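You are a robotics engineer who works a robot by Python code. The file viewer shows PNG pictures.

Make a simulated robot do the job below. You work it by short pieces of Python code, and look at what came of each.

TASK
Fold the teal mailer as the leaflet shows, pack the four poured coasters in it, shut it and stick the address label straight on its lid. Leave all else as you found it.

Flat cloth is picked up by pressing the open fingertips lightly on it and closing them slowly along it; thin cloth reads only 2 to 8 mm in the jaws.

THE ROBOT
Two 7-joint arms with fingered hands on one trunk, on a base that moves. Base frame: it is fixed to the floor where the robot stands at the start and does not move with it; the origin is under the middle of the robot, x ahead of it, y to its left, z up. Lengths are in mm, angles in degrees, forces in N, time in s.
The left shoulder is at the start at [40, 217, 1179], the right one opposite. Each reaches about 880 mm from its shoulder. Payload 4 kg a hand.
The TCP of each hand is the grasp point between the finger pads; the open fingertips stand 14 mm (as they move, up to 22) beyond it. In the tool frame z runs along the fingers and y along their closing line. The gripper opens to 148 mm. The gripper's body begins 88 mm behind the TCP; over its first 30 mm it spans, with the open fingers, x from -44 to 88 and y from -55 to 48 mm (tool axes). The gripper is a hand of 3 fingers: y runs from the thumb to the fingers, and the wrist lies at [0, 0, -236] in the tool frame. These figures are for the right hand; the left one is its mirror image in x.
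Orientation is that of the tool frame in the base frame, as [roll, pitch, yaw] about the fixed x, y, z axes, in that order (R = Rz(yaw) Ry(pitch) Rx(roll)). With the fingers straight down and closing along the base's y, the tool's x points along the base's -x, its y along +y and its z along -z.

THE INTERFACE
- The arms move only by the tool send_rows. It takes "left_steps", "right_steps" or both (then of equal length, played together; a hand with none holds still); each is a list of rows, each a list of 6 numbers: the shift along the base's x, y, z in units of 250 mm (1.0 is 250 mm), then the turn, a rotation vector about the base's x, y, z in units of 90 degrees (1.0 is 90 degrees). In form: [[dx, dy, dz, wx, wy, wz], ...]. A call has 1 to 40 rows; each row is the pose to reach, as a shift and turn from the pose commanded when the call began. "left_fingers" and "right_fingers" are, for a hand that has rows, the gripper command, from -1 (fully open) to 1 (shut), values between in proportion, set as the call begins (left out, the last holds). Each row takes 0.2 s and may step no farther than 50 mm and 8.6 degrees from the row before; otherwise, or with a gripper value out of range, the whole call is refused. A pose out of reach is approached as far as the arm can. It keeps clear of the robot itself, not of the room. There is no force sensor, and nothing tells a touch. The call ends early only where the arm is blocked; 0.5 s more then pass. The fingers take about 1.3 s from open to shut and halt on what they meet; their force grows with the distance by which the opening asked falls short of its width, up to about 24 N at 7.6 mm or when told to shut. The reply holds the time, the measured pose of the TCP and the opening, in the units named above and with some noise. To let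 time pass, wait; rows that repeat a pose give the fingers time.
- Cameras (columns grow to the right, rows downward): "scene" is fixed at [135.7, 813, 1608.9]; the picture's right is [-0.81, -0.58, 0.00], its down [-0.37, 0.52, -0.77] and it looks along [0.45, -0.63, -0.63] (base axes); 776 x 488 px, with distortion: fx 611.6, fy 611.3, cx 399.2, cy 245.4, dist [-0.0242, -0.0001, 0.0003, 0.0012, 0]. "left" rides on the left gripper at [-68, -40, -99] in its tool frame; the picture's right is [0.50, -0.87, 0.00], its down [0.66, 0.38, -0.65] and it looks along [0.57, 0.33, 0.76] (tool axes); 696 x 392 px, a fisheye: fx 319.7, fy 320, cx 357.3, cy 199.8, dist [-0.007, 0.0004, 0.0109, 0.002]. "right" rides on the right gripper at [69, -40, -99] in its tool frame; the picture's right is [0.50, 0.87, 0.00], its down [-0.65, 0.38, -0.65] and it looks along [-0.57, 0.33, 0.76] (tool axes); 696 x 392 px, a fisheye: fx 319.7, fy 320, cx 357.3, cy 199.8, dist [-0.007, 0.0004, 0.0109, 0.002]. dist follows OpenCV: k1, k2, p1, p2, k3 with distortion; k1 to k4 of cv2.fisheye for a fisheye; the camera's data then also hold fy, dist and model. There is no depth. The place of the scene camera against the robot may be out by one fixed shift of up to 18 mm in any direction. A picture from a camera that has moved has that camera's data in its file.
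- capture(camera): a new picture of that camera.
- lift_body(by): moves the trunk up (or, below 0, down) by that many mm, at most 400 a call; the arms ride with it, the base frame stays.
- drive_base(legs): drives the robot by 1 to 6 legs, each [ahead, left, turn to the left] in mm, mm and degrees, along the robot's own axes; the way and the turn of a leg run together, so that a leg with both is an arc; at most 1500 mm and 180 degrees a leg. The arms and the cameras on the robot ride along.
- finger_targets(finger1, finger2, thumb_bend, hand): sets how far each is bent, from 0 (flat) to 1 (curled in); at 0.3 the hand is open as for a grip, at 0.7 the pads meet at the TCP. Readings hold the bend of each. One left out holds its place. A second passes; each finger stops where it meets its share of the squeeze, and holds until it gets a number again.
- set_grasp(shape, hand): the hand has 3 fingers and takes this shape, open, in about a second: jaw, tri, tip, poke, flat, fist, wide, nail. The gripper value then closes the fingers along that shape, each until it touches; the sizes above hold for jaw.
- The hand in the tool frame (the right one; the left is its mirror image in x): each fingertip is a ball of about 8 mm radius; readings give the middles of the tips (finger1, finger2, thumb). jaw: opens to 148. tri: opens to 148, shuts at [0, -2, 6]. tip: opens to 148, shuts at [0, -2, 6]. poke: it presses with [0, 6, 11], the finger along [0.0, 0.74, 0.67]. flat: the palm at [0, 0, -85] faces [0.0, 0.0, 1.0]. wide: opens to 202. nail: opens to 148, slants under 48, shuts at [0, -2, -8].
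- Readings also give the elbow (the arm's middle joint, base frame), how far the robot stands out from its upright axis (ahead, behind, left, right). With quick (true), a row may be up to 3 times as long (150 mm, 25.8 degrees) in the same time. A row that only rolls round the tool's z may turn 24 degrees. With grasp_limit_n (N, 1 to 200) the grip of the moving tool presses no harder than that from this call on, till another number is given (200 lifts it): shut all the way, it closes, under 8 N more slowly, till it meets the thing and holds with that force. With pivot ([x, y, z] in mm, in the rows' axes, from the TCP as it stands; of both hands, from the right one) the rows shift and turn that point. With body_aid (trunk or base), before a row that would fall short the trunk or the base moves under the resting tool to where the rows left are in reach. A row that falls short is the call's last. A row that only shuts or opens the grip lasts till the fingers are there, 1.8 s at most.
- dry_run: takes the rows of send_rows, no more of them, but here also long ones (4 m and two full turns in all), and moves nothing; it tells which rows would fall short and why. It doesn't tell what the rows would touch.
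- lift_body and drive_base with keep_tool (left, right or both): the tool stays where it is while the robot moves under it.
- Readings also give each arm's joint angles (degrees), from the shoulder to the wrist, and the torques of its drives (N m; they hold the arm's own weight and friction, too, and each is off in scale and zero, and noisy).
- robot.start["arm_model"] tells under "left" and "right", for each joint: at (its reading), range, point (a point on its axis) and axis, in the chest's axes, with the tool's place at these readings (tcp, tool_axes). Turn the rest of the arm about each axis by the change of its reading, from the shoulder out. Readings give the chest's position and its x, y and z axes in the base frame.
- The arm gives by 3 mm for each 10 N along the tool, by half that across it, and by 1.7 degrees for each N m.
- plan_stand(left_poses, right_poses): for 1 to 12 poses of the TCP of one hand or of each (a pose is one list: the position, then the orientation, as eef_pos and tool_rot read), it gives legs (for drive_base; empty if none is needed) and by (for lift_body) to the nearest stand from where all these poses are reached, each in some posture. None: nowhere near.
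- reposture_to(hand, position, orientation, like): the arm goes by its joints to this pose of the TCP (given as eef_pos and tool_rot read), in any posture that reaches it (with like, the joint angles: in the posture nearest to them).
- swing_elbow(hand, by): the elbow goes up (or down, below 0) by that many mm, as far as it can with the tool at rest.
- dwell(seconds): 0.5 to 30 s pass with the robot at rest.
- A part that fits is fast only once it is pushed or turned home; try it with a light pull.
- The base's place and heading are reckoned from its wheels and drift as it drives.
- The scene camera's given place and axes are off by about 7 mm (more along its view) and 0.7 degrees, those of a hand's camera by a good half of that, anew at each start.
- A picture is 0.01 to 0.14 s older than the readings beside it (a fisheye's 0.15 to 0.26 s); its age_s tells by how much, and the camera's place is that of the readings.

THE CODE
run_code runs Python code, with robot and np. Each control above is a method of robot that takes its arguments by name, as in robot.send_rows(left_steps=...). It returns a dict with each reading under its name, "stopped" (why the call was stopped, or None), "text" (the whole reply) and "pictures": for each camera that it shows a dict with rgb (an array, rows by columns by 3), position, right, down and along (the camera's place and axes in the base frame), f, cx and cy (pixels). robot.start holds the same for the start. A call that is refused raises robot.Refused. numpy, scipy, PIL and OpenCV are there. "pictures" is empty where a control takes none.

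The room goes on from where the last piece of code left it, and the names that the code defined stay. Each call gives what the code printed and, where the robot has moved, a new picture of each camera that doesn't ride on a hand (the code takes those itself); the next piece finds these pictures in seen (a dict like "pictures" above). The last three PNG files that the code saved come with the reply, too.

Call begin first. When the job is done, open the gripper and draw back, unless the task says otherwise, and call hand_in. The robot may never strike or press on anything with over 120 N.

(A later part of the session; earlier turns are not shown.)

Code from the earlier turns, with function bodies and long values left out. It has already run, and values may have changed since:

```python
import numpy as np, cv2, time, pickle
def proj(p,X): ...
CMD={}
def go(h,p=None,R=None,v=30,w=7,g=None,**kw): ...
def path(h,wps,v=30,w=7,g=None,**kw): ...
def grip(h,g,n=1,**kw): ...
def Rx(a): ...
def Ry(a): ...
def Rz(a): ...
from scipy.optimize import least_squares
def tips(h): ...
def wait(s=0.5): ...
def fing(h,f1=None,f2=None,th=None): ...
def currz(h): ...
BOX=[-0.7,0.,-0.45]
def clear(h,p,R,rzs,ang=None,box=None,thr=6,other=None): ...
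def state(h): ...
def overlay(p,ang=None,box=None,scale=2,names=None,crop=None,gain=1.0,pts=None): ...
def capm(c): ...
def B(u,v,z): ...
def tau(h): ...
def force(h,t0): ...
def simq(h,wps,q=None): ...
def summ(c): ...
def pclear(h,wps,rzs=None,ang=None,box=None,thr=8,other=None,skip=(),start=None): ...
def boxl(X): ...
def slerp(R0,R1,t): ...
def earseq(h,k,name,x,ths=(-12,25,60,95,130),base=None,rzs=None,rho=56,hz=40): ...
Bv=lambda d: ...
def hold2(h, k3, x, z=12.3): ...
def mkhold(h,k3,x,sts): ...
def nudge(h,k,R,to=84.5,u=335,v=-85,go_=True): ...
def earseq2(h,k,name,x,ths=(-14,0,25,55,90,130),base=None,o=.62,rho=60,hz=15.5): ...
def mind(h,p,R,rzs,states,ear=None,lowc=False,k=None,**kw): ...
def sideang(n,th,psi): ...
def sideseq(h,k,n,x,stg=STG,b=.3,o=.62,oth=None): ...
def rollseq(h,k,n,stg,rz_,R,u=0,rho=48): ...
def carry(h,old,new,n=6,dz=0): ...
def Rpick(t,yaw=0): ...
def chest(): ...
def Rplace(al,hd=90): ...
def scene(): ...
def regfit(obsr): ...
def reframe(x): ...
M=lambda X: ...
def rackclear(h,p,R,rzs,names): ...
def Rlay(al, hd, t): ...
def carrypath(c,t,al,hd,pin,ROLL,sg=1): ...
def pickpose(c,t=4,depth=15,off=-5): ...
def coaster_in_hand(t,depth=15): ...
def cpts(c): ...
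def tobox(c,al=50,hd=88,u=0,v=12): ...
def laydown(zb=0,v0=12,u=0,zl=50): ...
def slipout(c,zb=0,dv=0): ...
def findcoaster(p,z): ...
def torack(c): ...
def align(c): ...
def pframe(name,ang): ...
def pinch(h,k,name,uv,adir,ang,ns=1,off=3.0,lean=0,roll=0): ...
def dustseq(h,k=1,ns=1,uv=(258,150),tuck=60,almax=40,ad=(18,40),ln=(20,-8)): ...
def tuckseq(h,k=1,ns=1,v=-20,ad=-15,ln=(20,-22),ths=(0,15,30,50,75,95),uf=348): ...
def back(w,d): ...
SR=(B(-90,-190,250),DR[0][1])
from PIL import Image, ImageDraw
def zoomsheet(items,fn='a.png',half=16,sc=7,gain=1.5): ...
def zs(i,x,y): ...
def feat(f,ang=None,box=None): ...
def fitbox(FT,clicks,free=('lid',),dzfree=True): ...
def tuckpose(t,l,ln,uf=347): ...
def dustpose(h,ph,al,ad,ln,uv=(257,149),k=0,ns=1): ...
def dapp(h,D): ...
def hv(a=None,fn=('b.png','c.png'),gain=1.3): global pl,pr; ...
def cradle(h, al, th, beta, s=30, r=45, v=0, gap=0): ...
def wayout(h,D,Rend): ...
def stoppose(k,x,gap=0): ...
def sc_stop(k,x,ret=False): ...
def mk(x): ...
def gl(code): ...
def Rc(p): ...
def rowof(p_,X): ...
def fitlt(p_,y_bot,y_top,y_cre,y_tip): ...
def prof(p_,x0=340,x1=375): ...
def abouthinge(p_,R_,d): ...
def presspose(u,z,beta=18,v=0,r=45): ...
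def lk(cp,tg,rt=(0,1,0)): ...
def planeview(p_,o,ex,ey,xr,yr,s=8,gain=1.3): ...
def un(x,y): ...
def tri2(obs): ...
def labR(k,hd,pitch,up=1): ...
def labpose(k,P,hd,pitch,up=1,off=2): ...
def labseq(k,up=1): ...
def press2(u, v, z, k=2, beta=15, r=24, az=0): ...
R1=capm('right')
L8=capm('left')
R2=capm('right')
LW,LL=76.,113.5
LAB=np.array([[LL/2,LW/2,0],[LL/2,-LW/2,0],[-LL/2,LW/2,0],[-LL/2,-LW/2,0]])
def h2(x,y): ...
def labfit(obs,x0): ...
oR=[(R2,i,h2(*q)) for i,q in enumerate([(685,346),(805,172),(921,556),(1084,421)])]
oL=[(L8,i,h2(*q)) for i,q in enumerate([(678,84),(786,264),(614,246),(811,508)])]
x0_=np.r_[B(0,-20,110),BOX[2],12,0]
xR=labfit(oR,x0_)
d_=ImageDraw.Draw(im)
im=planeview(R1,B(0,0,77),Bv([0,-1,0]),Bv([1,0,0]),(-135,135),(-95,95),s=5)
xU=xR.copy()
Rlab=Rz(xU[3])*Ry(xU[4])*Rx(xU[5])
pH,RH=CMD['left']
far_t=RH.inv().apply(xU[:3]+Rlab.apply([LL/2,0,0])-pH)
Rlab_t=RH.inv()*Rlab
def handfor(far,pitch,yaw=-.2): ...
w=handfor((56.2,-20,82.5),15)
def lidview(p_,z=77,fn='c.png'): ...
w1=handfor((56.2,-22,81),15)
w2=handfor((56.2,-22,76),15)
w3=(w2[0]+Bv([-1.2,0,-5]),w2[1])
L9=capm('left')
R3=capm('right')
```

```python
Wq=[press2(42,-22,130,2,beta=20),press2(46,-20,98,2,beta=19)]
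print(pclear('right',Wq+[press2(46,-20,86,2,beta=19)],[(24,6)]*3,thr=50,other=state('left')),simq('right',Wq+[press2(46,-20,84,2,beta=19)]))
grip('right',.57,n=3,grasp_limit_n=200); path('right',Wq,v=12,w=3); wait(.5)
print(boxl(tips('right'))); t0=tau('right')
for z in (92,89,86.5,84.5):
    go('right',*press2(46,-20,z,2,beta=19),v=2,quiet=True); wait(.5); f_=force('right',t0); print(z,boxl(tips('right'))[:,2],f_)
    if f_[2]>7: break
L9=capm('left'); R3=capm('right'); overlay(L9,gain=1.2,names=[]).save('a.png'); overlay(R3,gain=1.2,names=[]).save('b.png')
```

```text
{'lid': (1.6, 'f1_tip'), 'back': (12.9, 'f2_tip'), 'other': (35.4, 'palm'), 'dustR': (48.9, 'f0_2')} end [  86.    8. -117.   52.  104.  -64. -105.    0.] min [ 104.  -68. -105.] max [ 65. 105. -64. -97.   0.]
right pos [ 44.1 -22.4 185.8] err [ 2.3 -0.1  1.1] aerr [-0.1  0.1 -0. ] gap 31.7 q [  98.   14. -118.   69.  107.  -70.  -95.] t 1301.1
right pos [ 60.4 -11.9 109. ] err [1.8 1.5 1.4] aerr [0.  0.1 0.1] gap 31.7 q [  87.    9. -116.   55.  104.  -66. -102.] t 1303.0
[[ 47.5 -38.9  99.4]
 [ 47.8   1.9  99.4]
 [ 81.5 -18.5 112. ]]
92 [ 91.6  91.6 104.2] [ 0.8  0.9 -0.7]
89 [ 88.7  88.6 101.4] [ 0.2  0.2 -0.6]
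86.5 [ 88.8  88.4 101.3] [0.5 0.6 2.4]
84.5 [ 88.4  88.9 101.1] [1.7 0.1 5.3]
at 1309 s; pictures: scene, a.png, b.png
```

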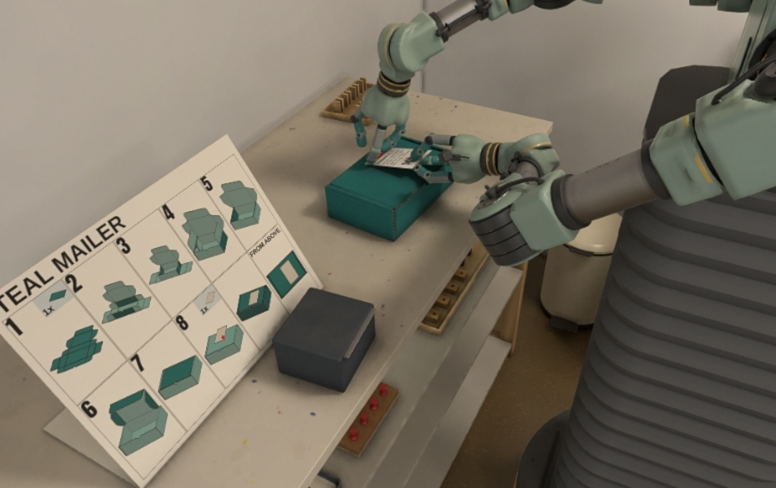

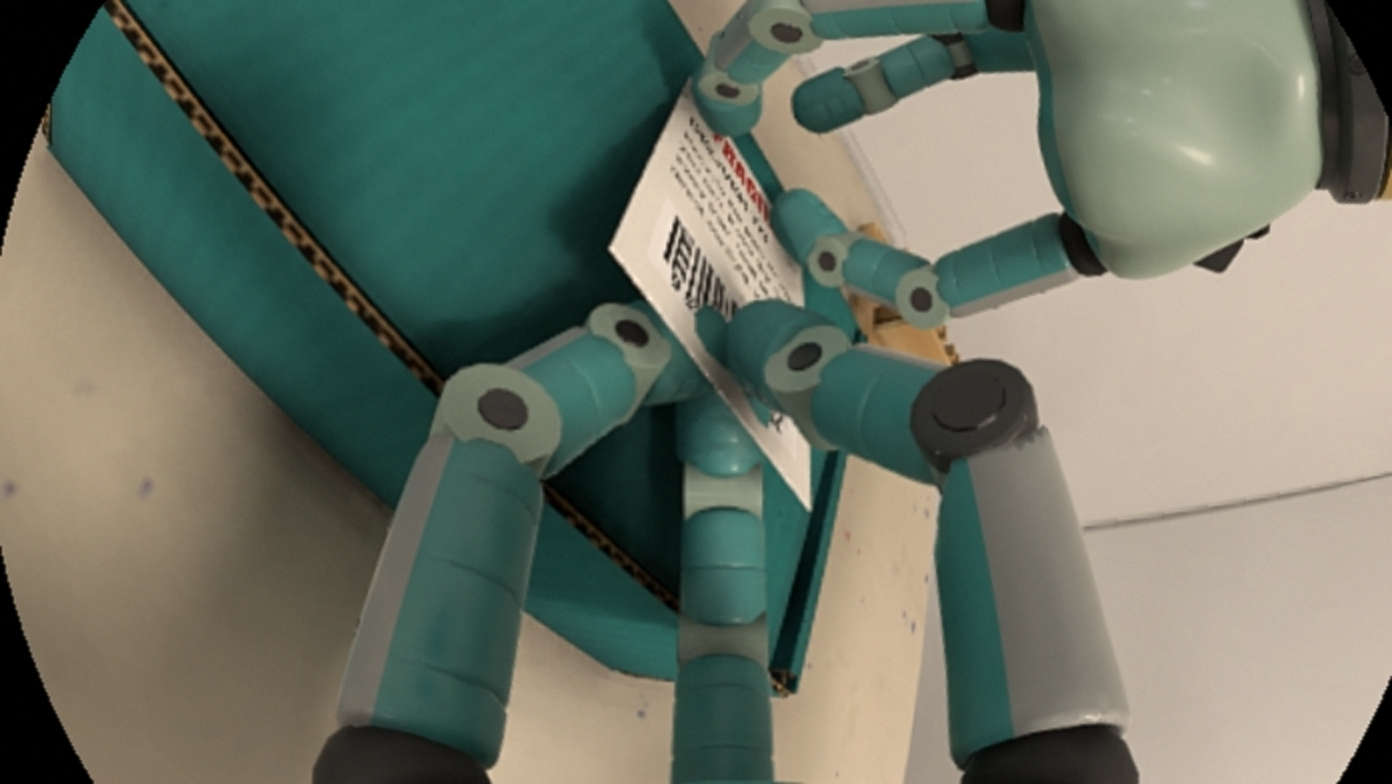

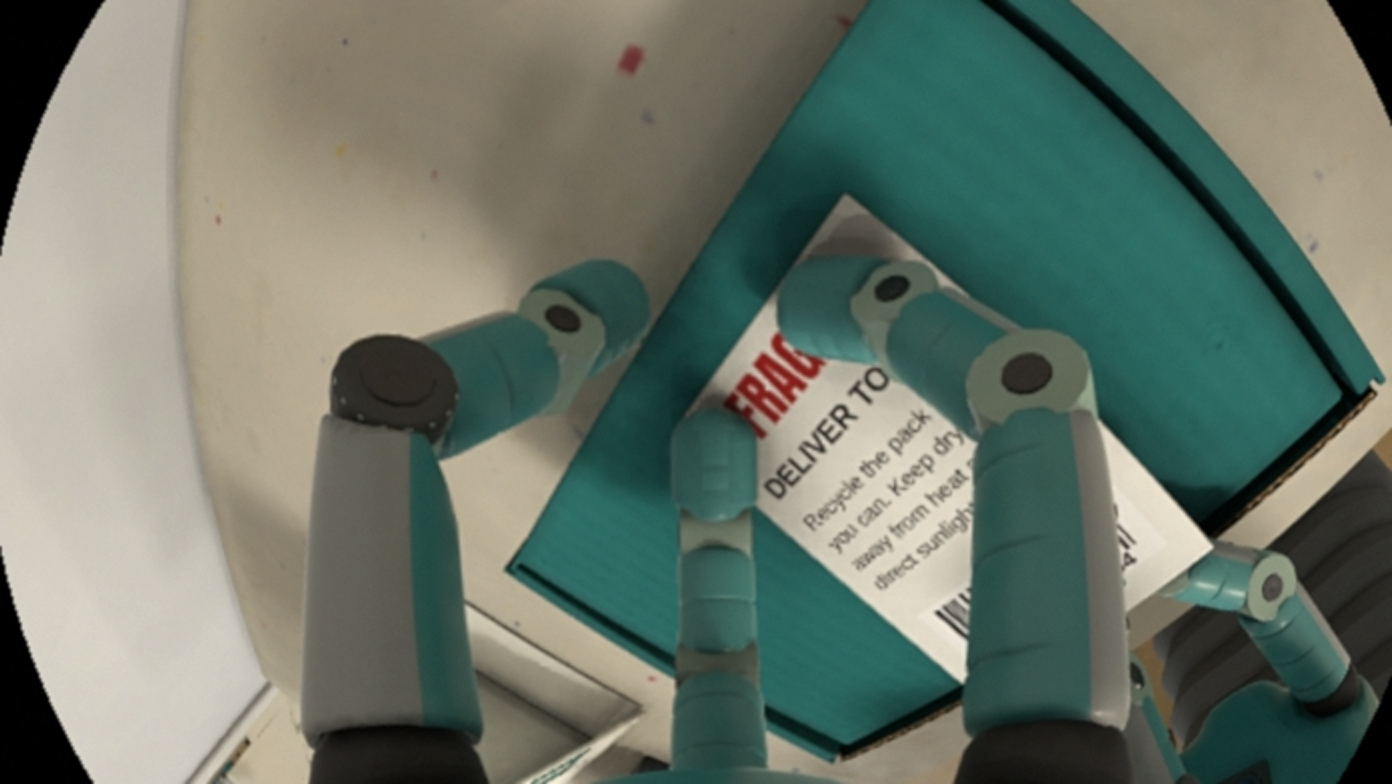

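```python
fing('left',th=.5); print(currz('left'),boxl(tips('left')))
L9=capm('left'); overlay(L9,gain=1.2,names=[]).save('a.png')
p0,R0=CMD['left']
path('left',[(p0+Bv([-8,0,-1]),R0),(p0+Bv([-16,0,-2]),R0),(p0+Bv([-30,0,0]),R0)],v=2,w=2); wait(.5)
L9=capm('left'); R3=capm('right'); overlay(L9,gain=1.2,names=[]).save('b.png'); overlay(R3,gain=1.2,names=[]).save('c.png')
print(force('right',t0),boxl(tips('right')))
```

```text
[(2.8995999999999995, 2.9), (2.3604000000000003, 2.6), (41.9, 6.0)] [[-44.9 -20.4 101.7]
 [-45.4 -30.3 100.7]
 [-30.4 -26.2 136.9]]
left pos [-75.   -7.9  97.9] err [-0.8  0.9  0.2] aerr [ 0.2 -0.   0.2] gap 26.8 q [ 47.   4. -93.  91.   4. -99. -58.] t 1314.7
[-1.7  0.5  2.9] [[ 46.7 -37.   87.3]
 [ 47.    3.4  87.2]
 [ 81.2 -16.8  99.2]]
at 1315 s; pictures: scene, a.png, b.png, c.png
```

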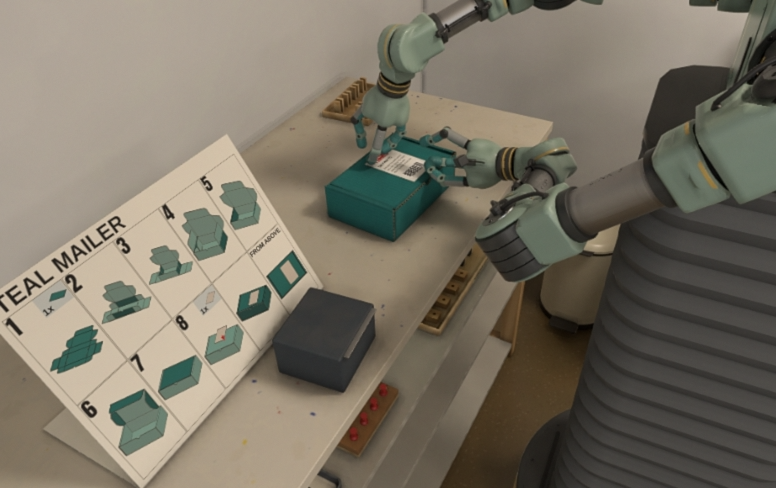

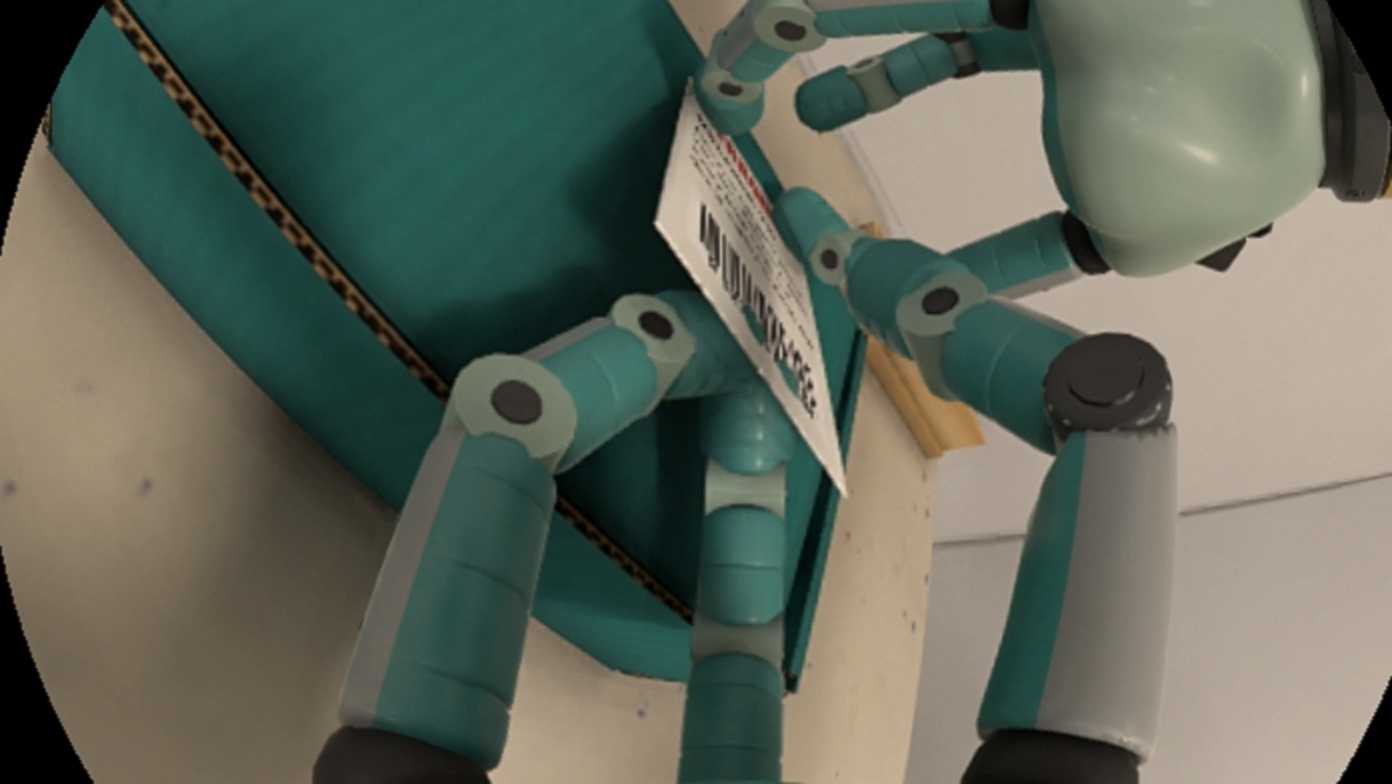

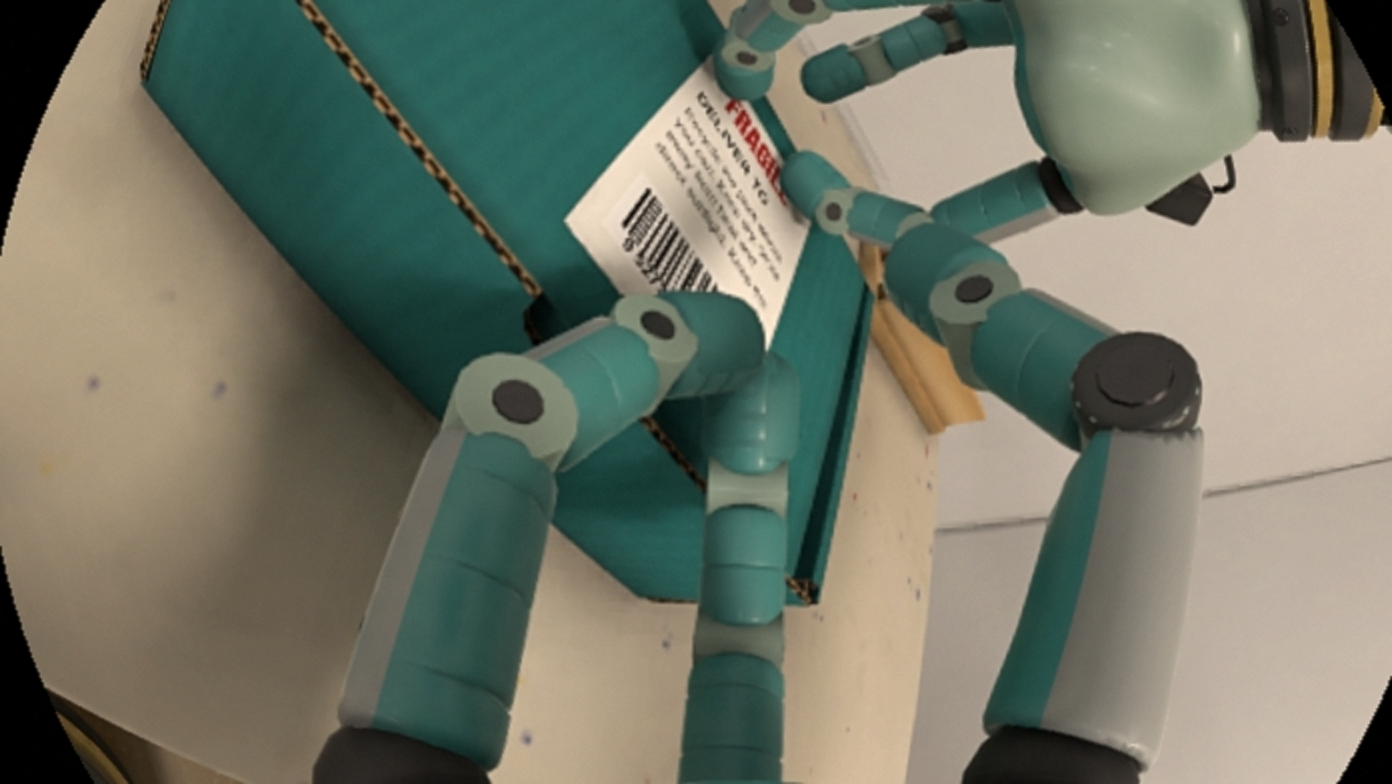

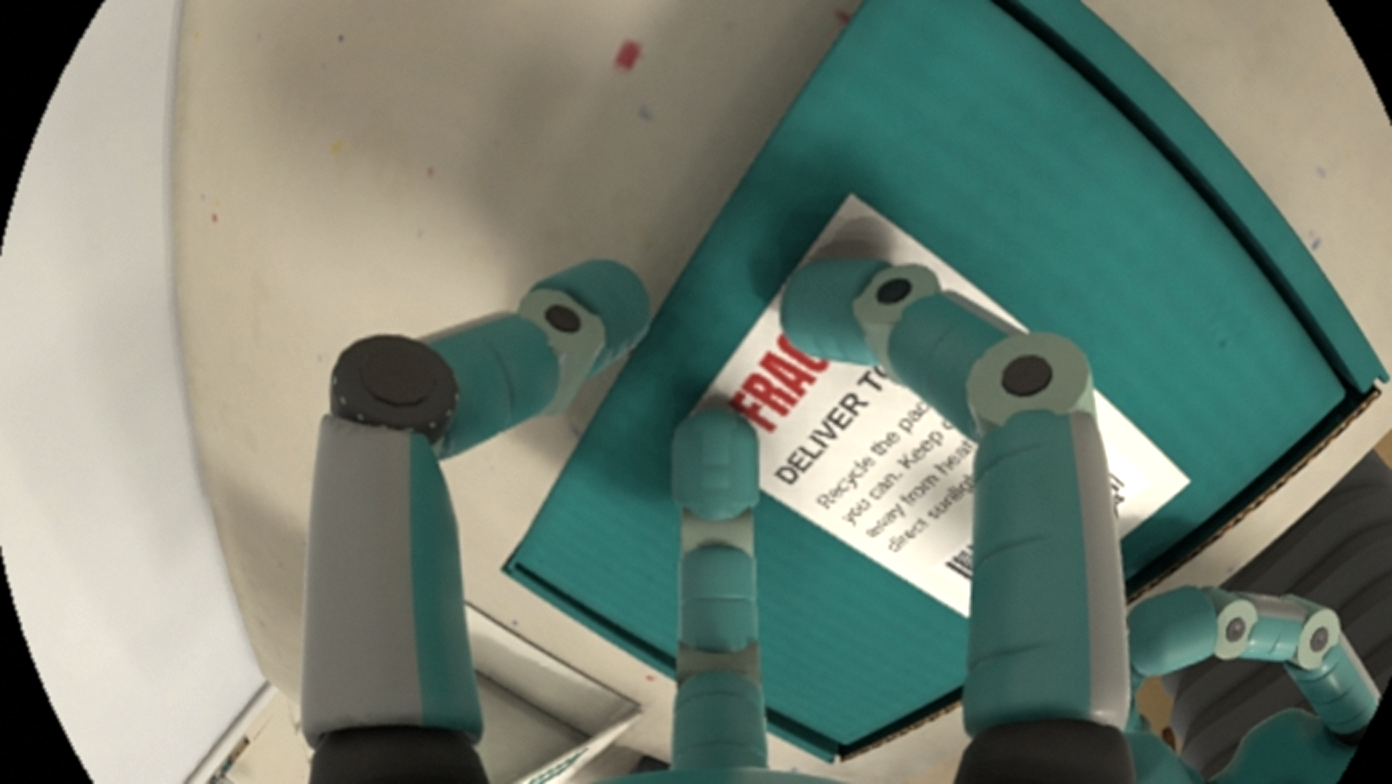

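```python
p0,R0=CMD['left']; go('left',p0+Bv([-45,30,25]),R0,v=15,g=0)
go('right',*press2(46,-20,100,2,beta=19),v=4); go('right',*press2(10,-10,185,2,beta=20),v=15,g=-.9); wait(.7)
R4=capm('right'); overlay(R4,gain=1.2,names=[]).save('a.png'); lidview(R4,z=76)
```

```text
left pos [-117.2   24.4  121.8] err [-0.2  0.  -0.9] aerr [ 0.2 -0.   0.2] gap 73.4 q [  44.   11.  -92.  106.    6. -109.  -59.] t 1317.0
right pos [ 58.3 -11.6 110. ] err [-0.3  1.8  0.4] aerr [ 0.1 -0.  -0. ] gap 30.5 q [  87.    8. -116.   55.  104.  -65. -102.] t 1318.5
right pos [ 23.7  -0.3 194.5] err [ 0.5  0.5 -0.2] aerr [-0.2  0.3  0.1] gap 138.5 q [  99.   13. -117.   73.  106.  -71.  -89.] t 1320.4
at 1321 s; pictures: scene, a.png, c.png
```

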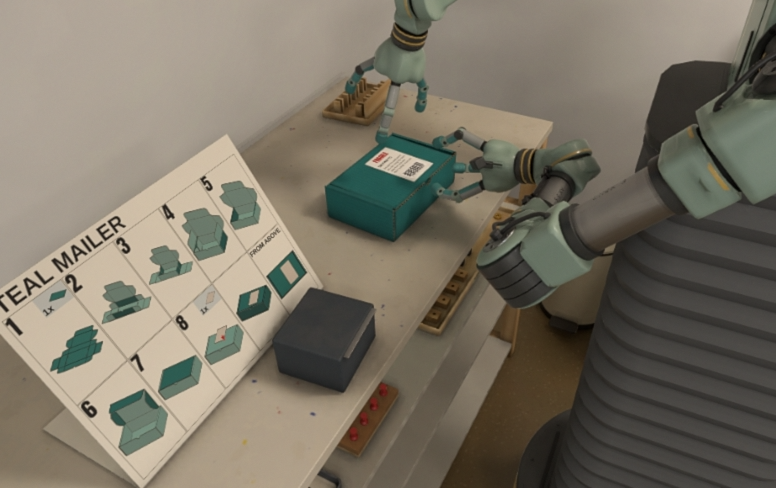

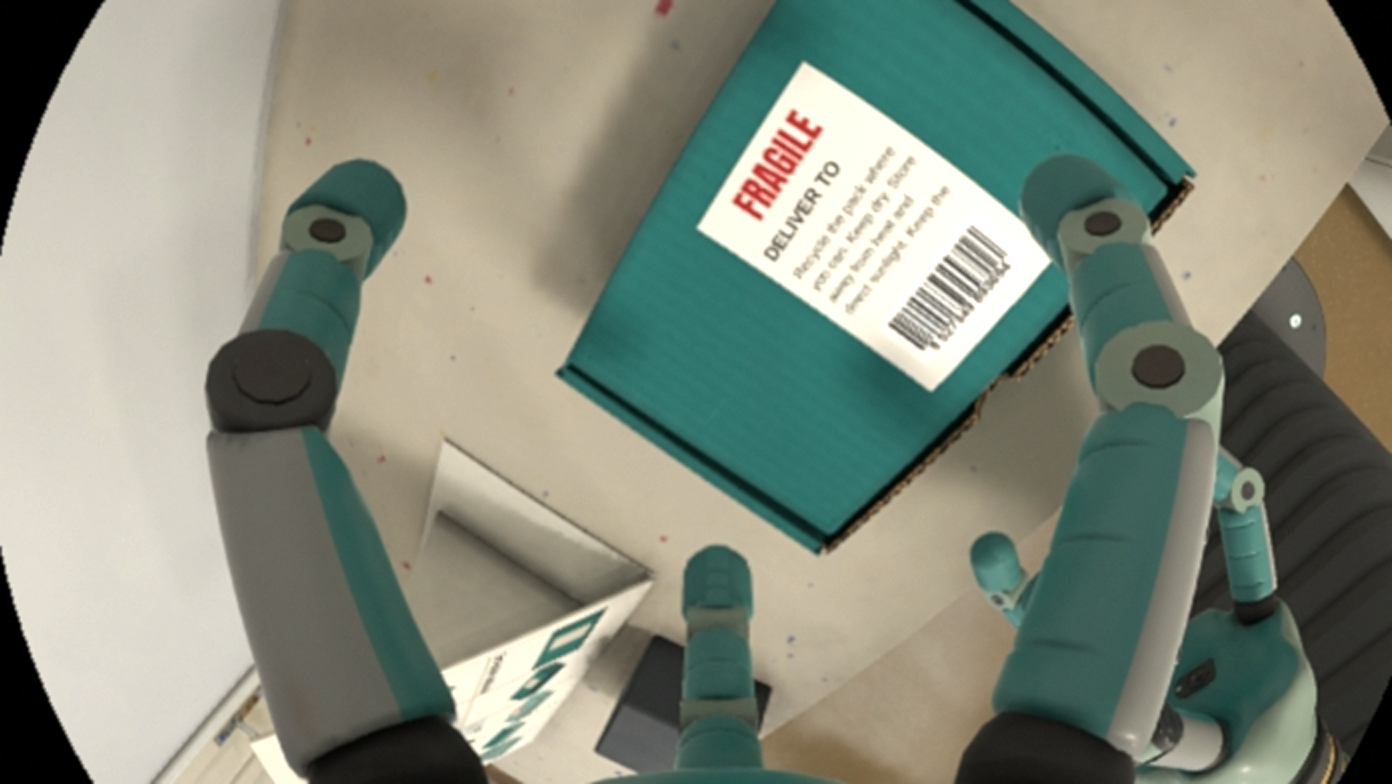

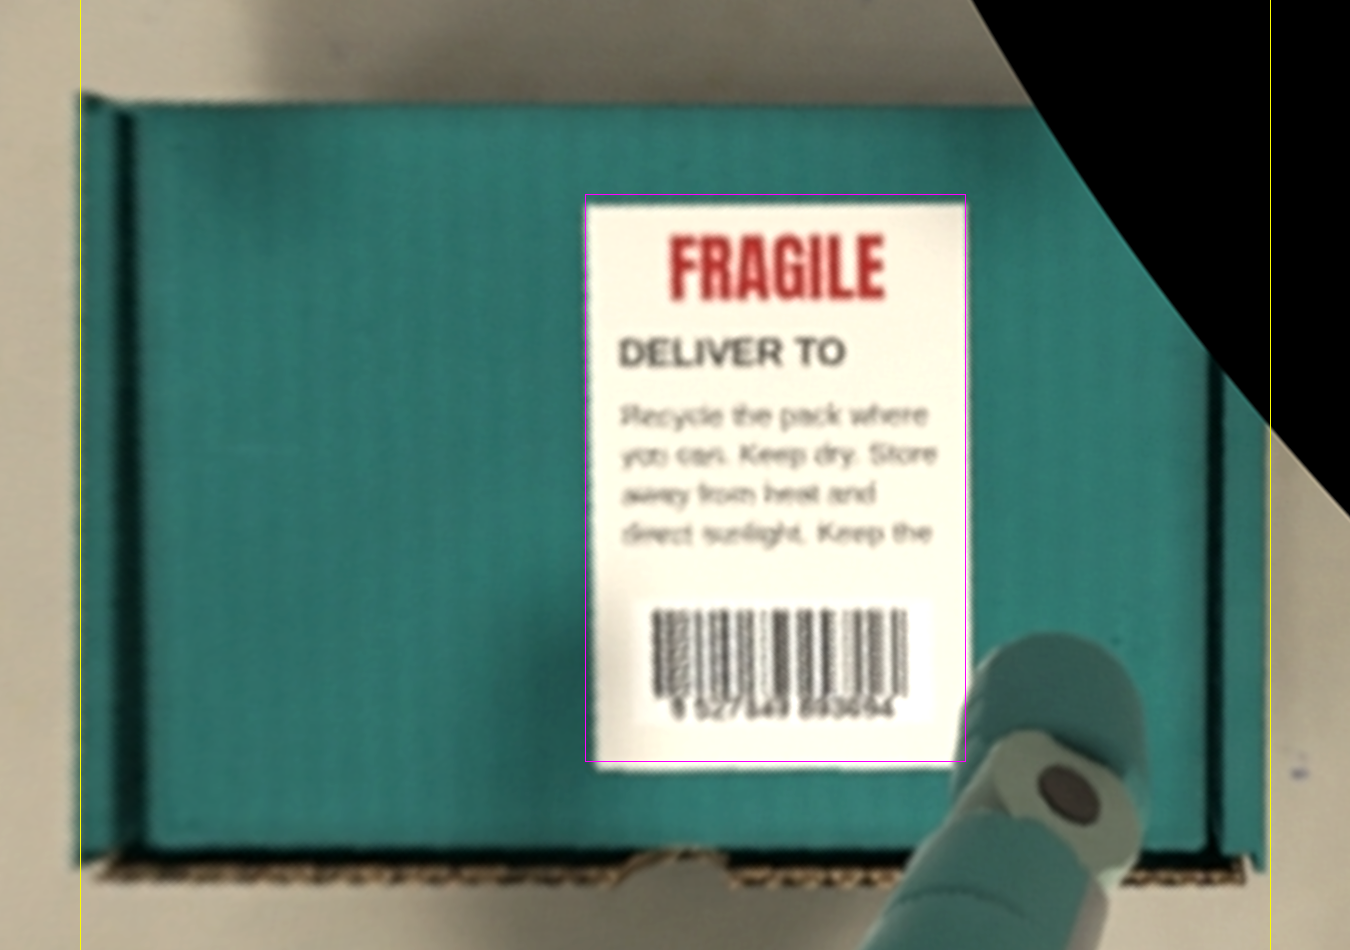

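```python
wl=labpose(2,[-190,200,125],0,12); print(pclear('left',[wl],[(45,6)]*3,thr=60,other=state('right')),simq('left',[wl]))
go('left',*wl,v=25)
def zc(u): return np.interp(u,[-56,47],[83,86.7])
def pressrow(g,r,us,d=6.5):
    go('right',*press2(us[0],-21,zc(us[0])+14,2,beta=19,r=r),v=15,g=g,quiet=True); wait(1)
    for u in us:
        go('right',*press2(u,-21,zc(u)+7,2,beta=19,r=r),v=12,quiet=True); t0=tau('right')
        go('right',*press2(u,-21,zc(u)-d,2,beta=19,r=r),v=3,quiet=True); wait(.8); print(u,boxl(tips('right'))[:2].round(0).tolist(),force('right',t0))
        go('right',*press2(u,-21,zc(u)+7,2,beta=19,r=r),v=5,quiet=True)
pressrow(.38,31,[-2,20,43,-24,-48])
R5=capm('right'); overlay(R5,gain=1.2,names=[]).save('a.png')
```

```text
{'front': (47.6, 'f1_tip'), 'lid': (54.4, 'f1_tip'), 'tuck': (54.4, 'f1_tip')} end [  37.   37.  -98.  126.  -11. -111.  -49.    0.] min [ -11. -111.  -57.] max [ 126.    3. -109.  -49.    0.]
left pos [-194.9  201.4  125.4] err [1.4 1.4 1.1] aerr [-0.5  0.1 -0. ] gap 73.4 q [  36.   38.  -97.  127.  -11. -110.  -50.] t 1323.2
-2 [[-1.0, -46.0, 85.0], [-0.0, 7.0, 85.0]] [-0.   1.   7.7]
20 [[22.0, -45.0, 85.0], [22.0, 9.0, 85.0]] [-3.  -0.7  8.3]
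43 [[45.0, -46.0, 85.0], [45.0, 7.0, 85.0]] [-2.6 -0.5  9. ]
-24 [[-22.0, -46.0, 85.0], [-22.0, 7.0, 85.0]] [-1.2  0.4  9.1]
-48 [[-47.0, -48.0, 84.0], [-48.0, 6.0, 83.0]] [-2.4  0.4 10. ]
at 1349 s; pictures: scene, a.png
```

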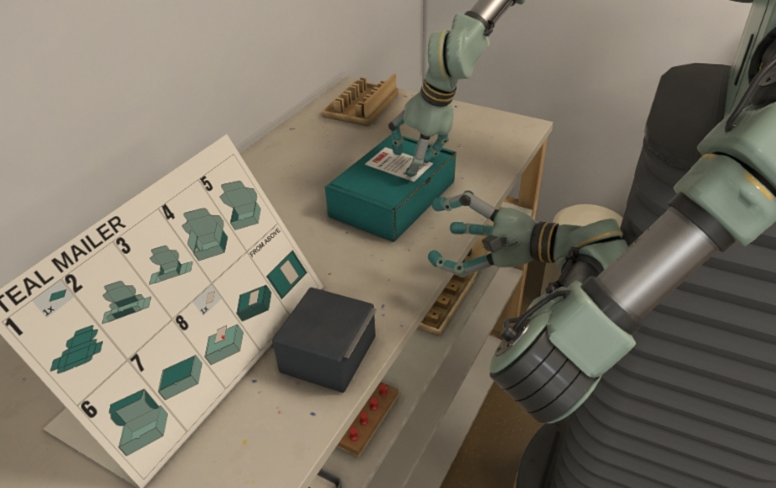

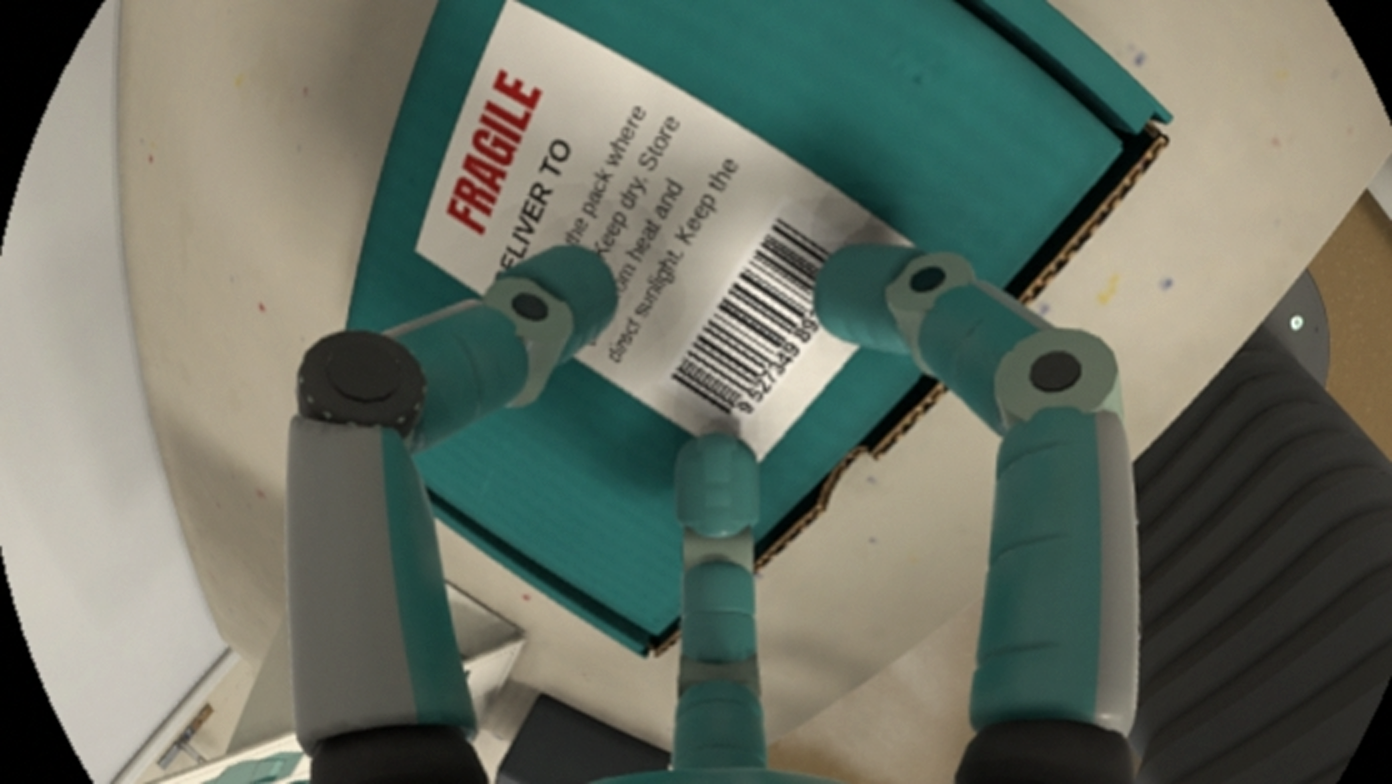

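```python
pressrow(.88,12.5,[-46,-22,0,22,42],d=9)
view=press2(10,-10,185,2,beta=20)
go('right',*press2(20,-21,120,2,beta=19,r=12.5),v=12,quiet=True); go('right',*view,v=15,g=-.9); wait(.7)
R6=capm('right'); lidview(R6,z=76,fn='a.png')
go('right',*press2(0,-21,100,2,beta=19,r=26),v=15,g=.5,quiet=True); wait(1)
go('right',*press2(0,-21,zc(0)+3,2,beta=19,r=26),v=5,quiet=True); t0=tau('right')
go('right',*press2(0,-21,zc(0)-2.5,2,beta=19,r=26),v=2,quiet=True); wait(.5); print(force('right',t0))
Ra=capm('right')
go('right',*press2(6,-21,zc(6)-2.5,2,beta=19,r=26),v=1,quiet=True); wait(.5); print(force('right',t0),boxl(tips('right')))
Rb=capm('right')
go('right',*press2(6,-21,100,2,beta=19,r=26),v=4,quiet=True); go('right',*view,v=15,g=-.9); wait(.7)
R7=capm('right'); lidview(R7,z=76,fn='b.png')
Image.fromarray(np.vstack([Ra['rgb'],Rb['rgb']])).resize((1044,1176),Image.BICUBIC).save('c.png')
```

```text
-46 [[-44.0, -30.0, 82.0], [-45.0, -10.0, 83.0]] [ 0.3 -0.8 11.9]
-22 [[-23.0, -29.0, 84.0], [-22.0, -10.0, 83.0]] [-0.7  1.  12. ]
0 [[2.0, -28.0, 84.0], [1.0, -10.0, 85.0]] [-2.4  0.  13.9]
22 [[24.0, -29.0, 85.0], [25.0, -10.0, 85.0]] [-0.7  0.8 11.6]
42 [[45.0, -29.0, 86.0], [45.0, -9.0, 85.0]] [1.4 1.4 9.5]
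right pos [ 24.8   0.4 194.5] err [ 1.6  1.2 -0.2] aerr [-0.1 -0.2 -0.1] gap 139.7 q [ 100.   13. -118.   74.  106.  -71.  -89.] t 1378.5
[-0.3 -0.4  2.4]
[-0.9  0.2  2.5] [[  5.5 -42.2  85.6]
 [  5.7   2.9  85.4]
 [ 42.1 -19.9  97.4]]
right pos [ 25.1   0.3 193.9] err [ 1.9  1.2 -0.8] aerr [-0.1  0.  -0. ] gap 139.5 q [ 100.   13. -118.   74.  106.  -71.  -89.] t 1390.2
at 1391 s; pictures: scene, a.png, b.png, c.png
```

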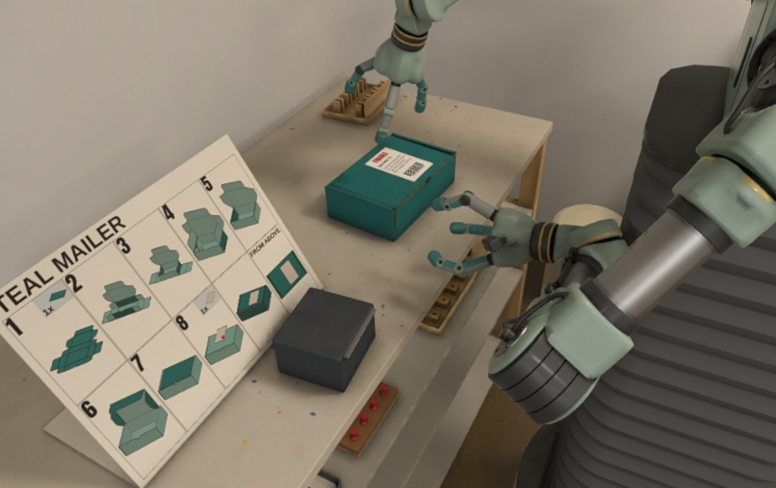

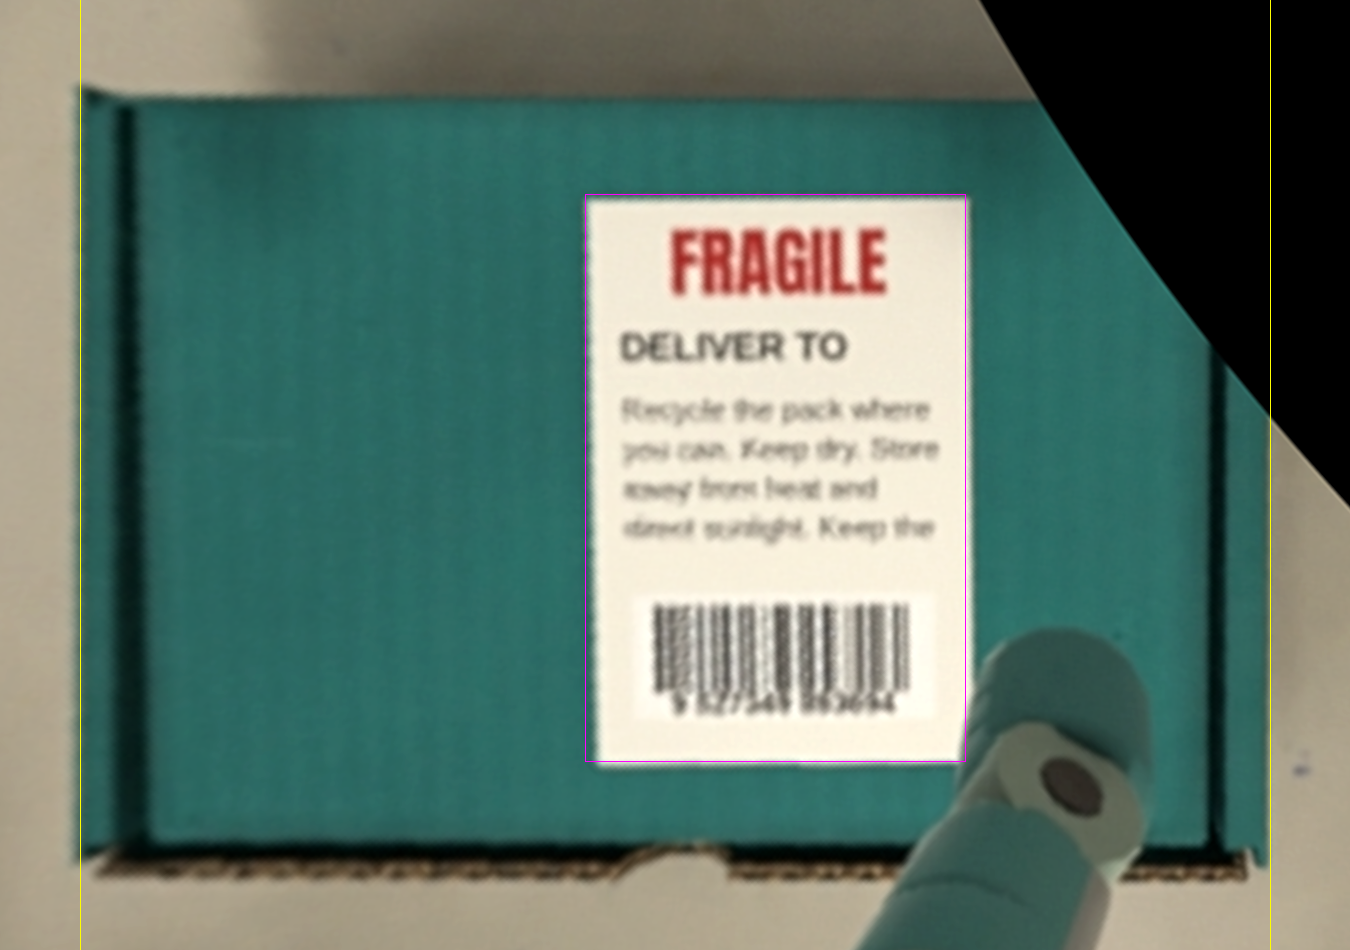

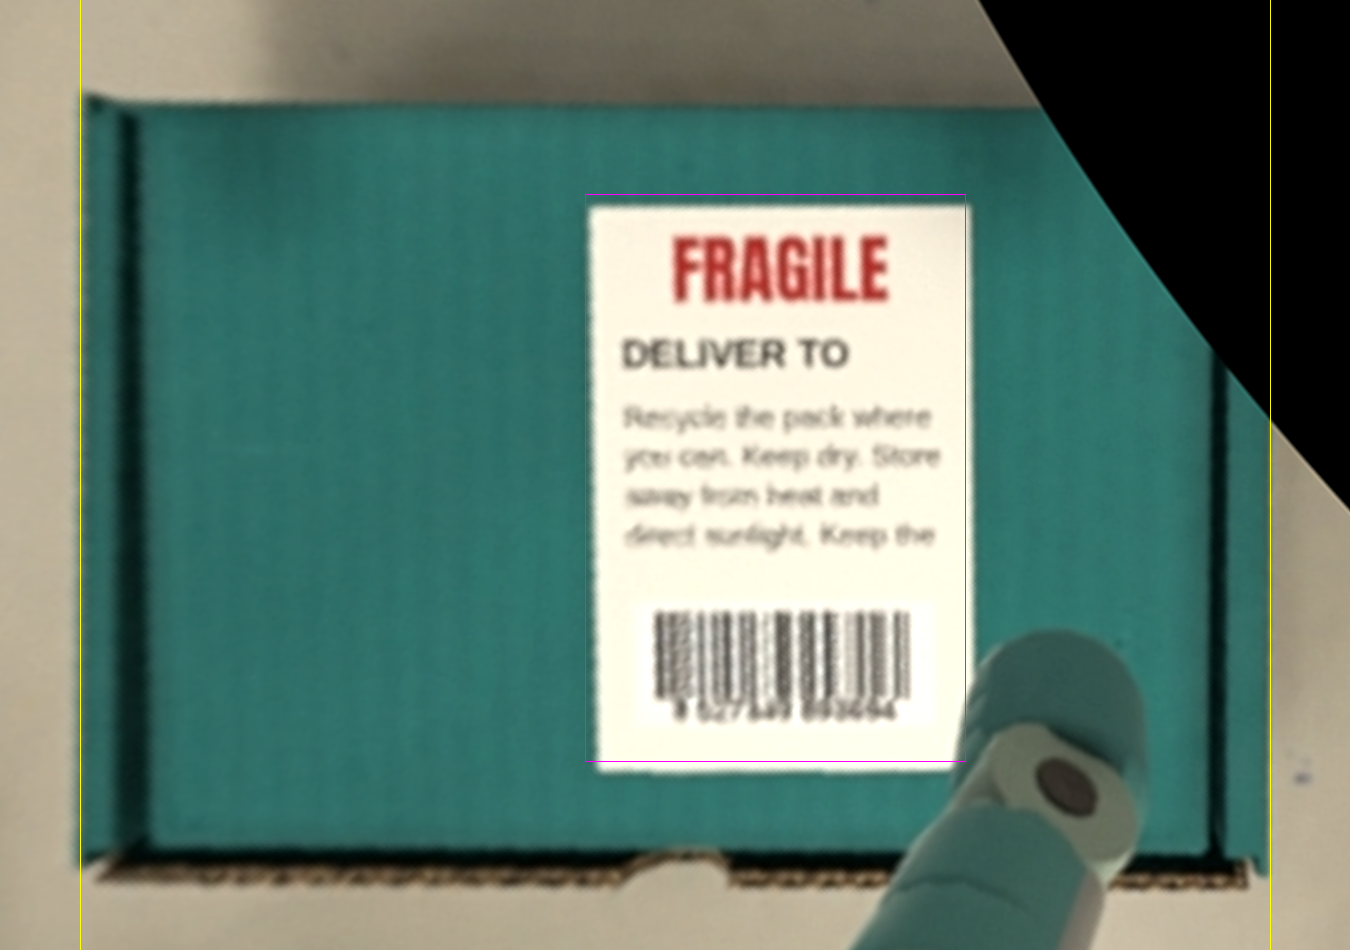

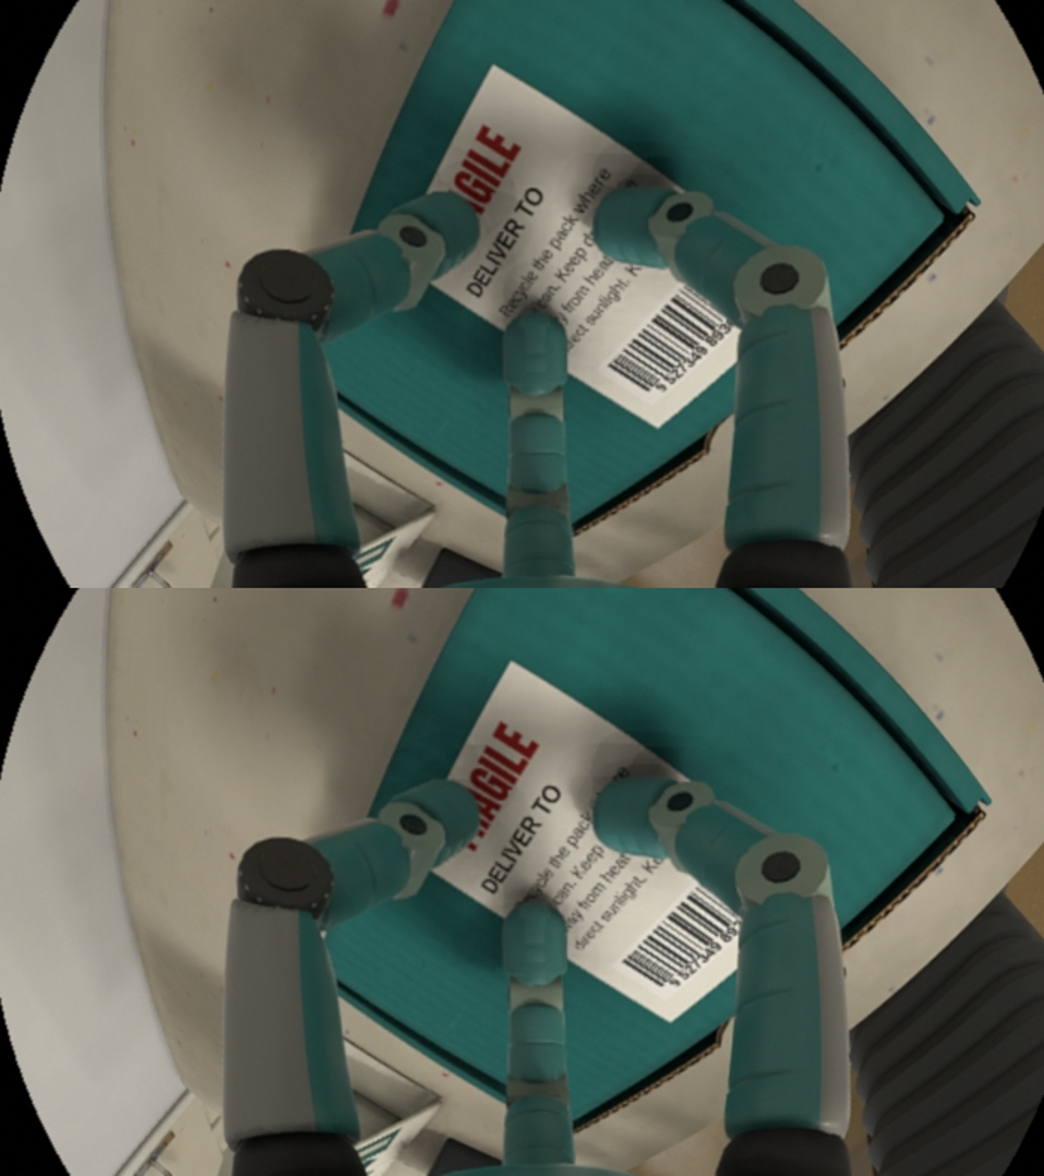

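```python
wr=(B(-220,-200,250),slerp(CMD['right'][1],SR[1],.5)); wl=labpose(2,[-270,230,110],-10,12)
print(simq('right',[wr]),simq('left',[wl]),pclear('right',[wr],[(80,6)]*3,thr=60,other=state('left')),pclear('left',[wl],[(80,6)]*3,thr=60))
go('right',*wr,g=-1,v=25); go('left',*wl,g=-1,v=15,grasp_limit_n=200); wait(10)
sc=scene(); s0=robot.start['pictures']['scene']['rgb']
Image.fromarray(np.vstack([s0,sc['rgb']])).resize((1164,1464),Image.BICUBIC).save('a.png')
pl=capm('left'); pr=capm('right'); overlay(pl,gain=1.3,names=[]).save('b.png'); overlay(sc,names=[],scale=7,crop=(305,65,475,255),gain=1.3).save('c.png')
```

```text
end [ 123.   58. -130.  139.   97.  -71.  -40.    0.] min [ 96. -71. -81.] max [139. 104. -68. -40.   0.] end [  36.   49. -113.  132.  -28. -104.  -45.    0.] min [ -28. -109.  -48.] max [ 132.  -15. -104.  -45.    0.] {} {}
right pos [-228.5 -172.8  251.7] err [0.5 0.5 1.7] aerr [-0.   0.1  0.2] gap 146.2 q [ 121.   59. -126.  139.   99.  -75.  -39.] t 1394.6
left pos [-275.7  231.6  110.2] err [0.5 0.5 0.9] aerr [-0.1  0.2  0.1] gap 147.0 q [  36.   50. -113.  133.  -28. -104.  -45.] t 1396.2
at 1406 s; pictures: scene, a.png, b.png, c.png
```

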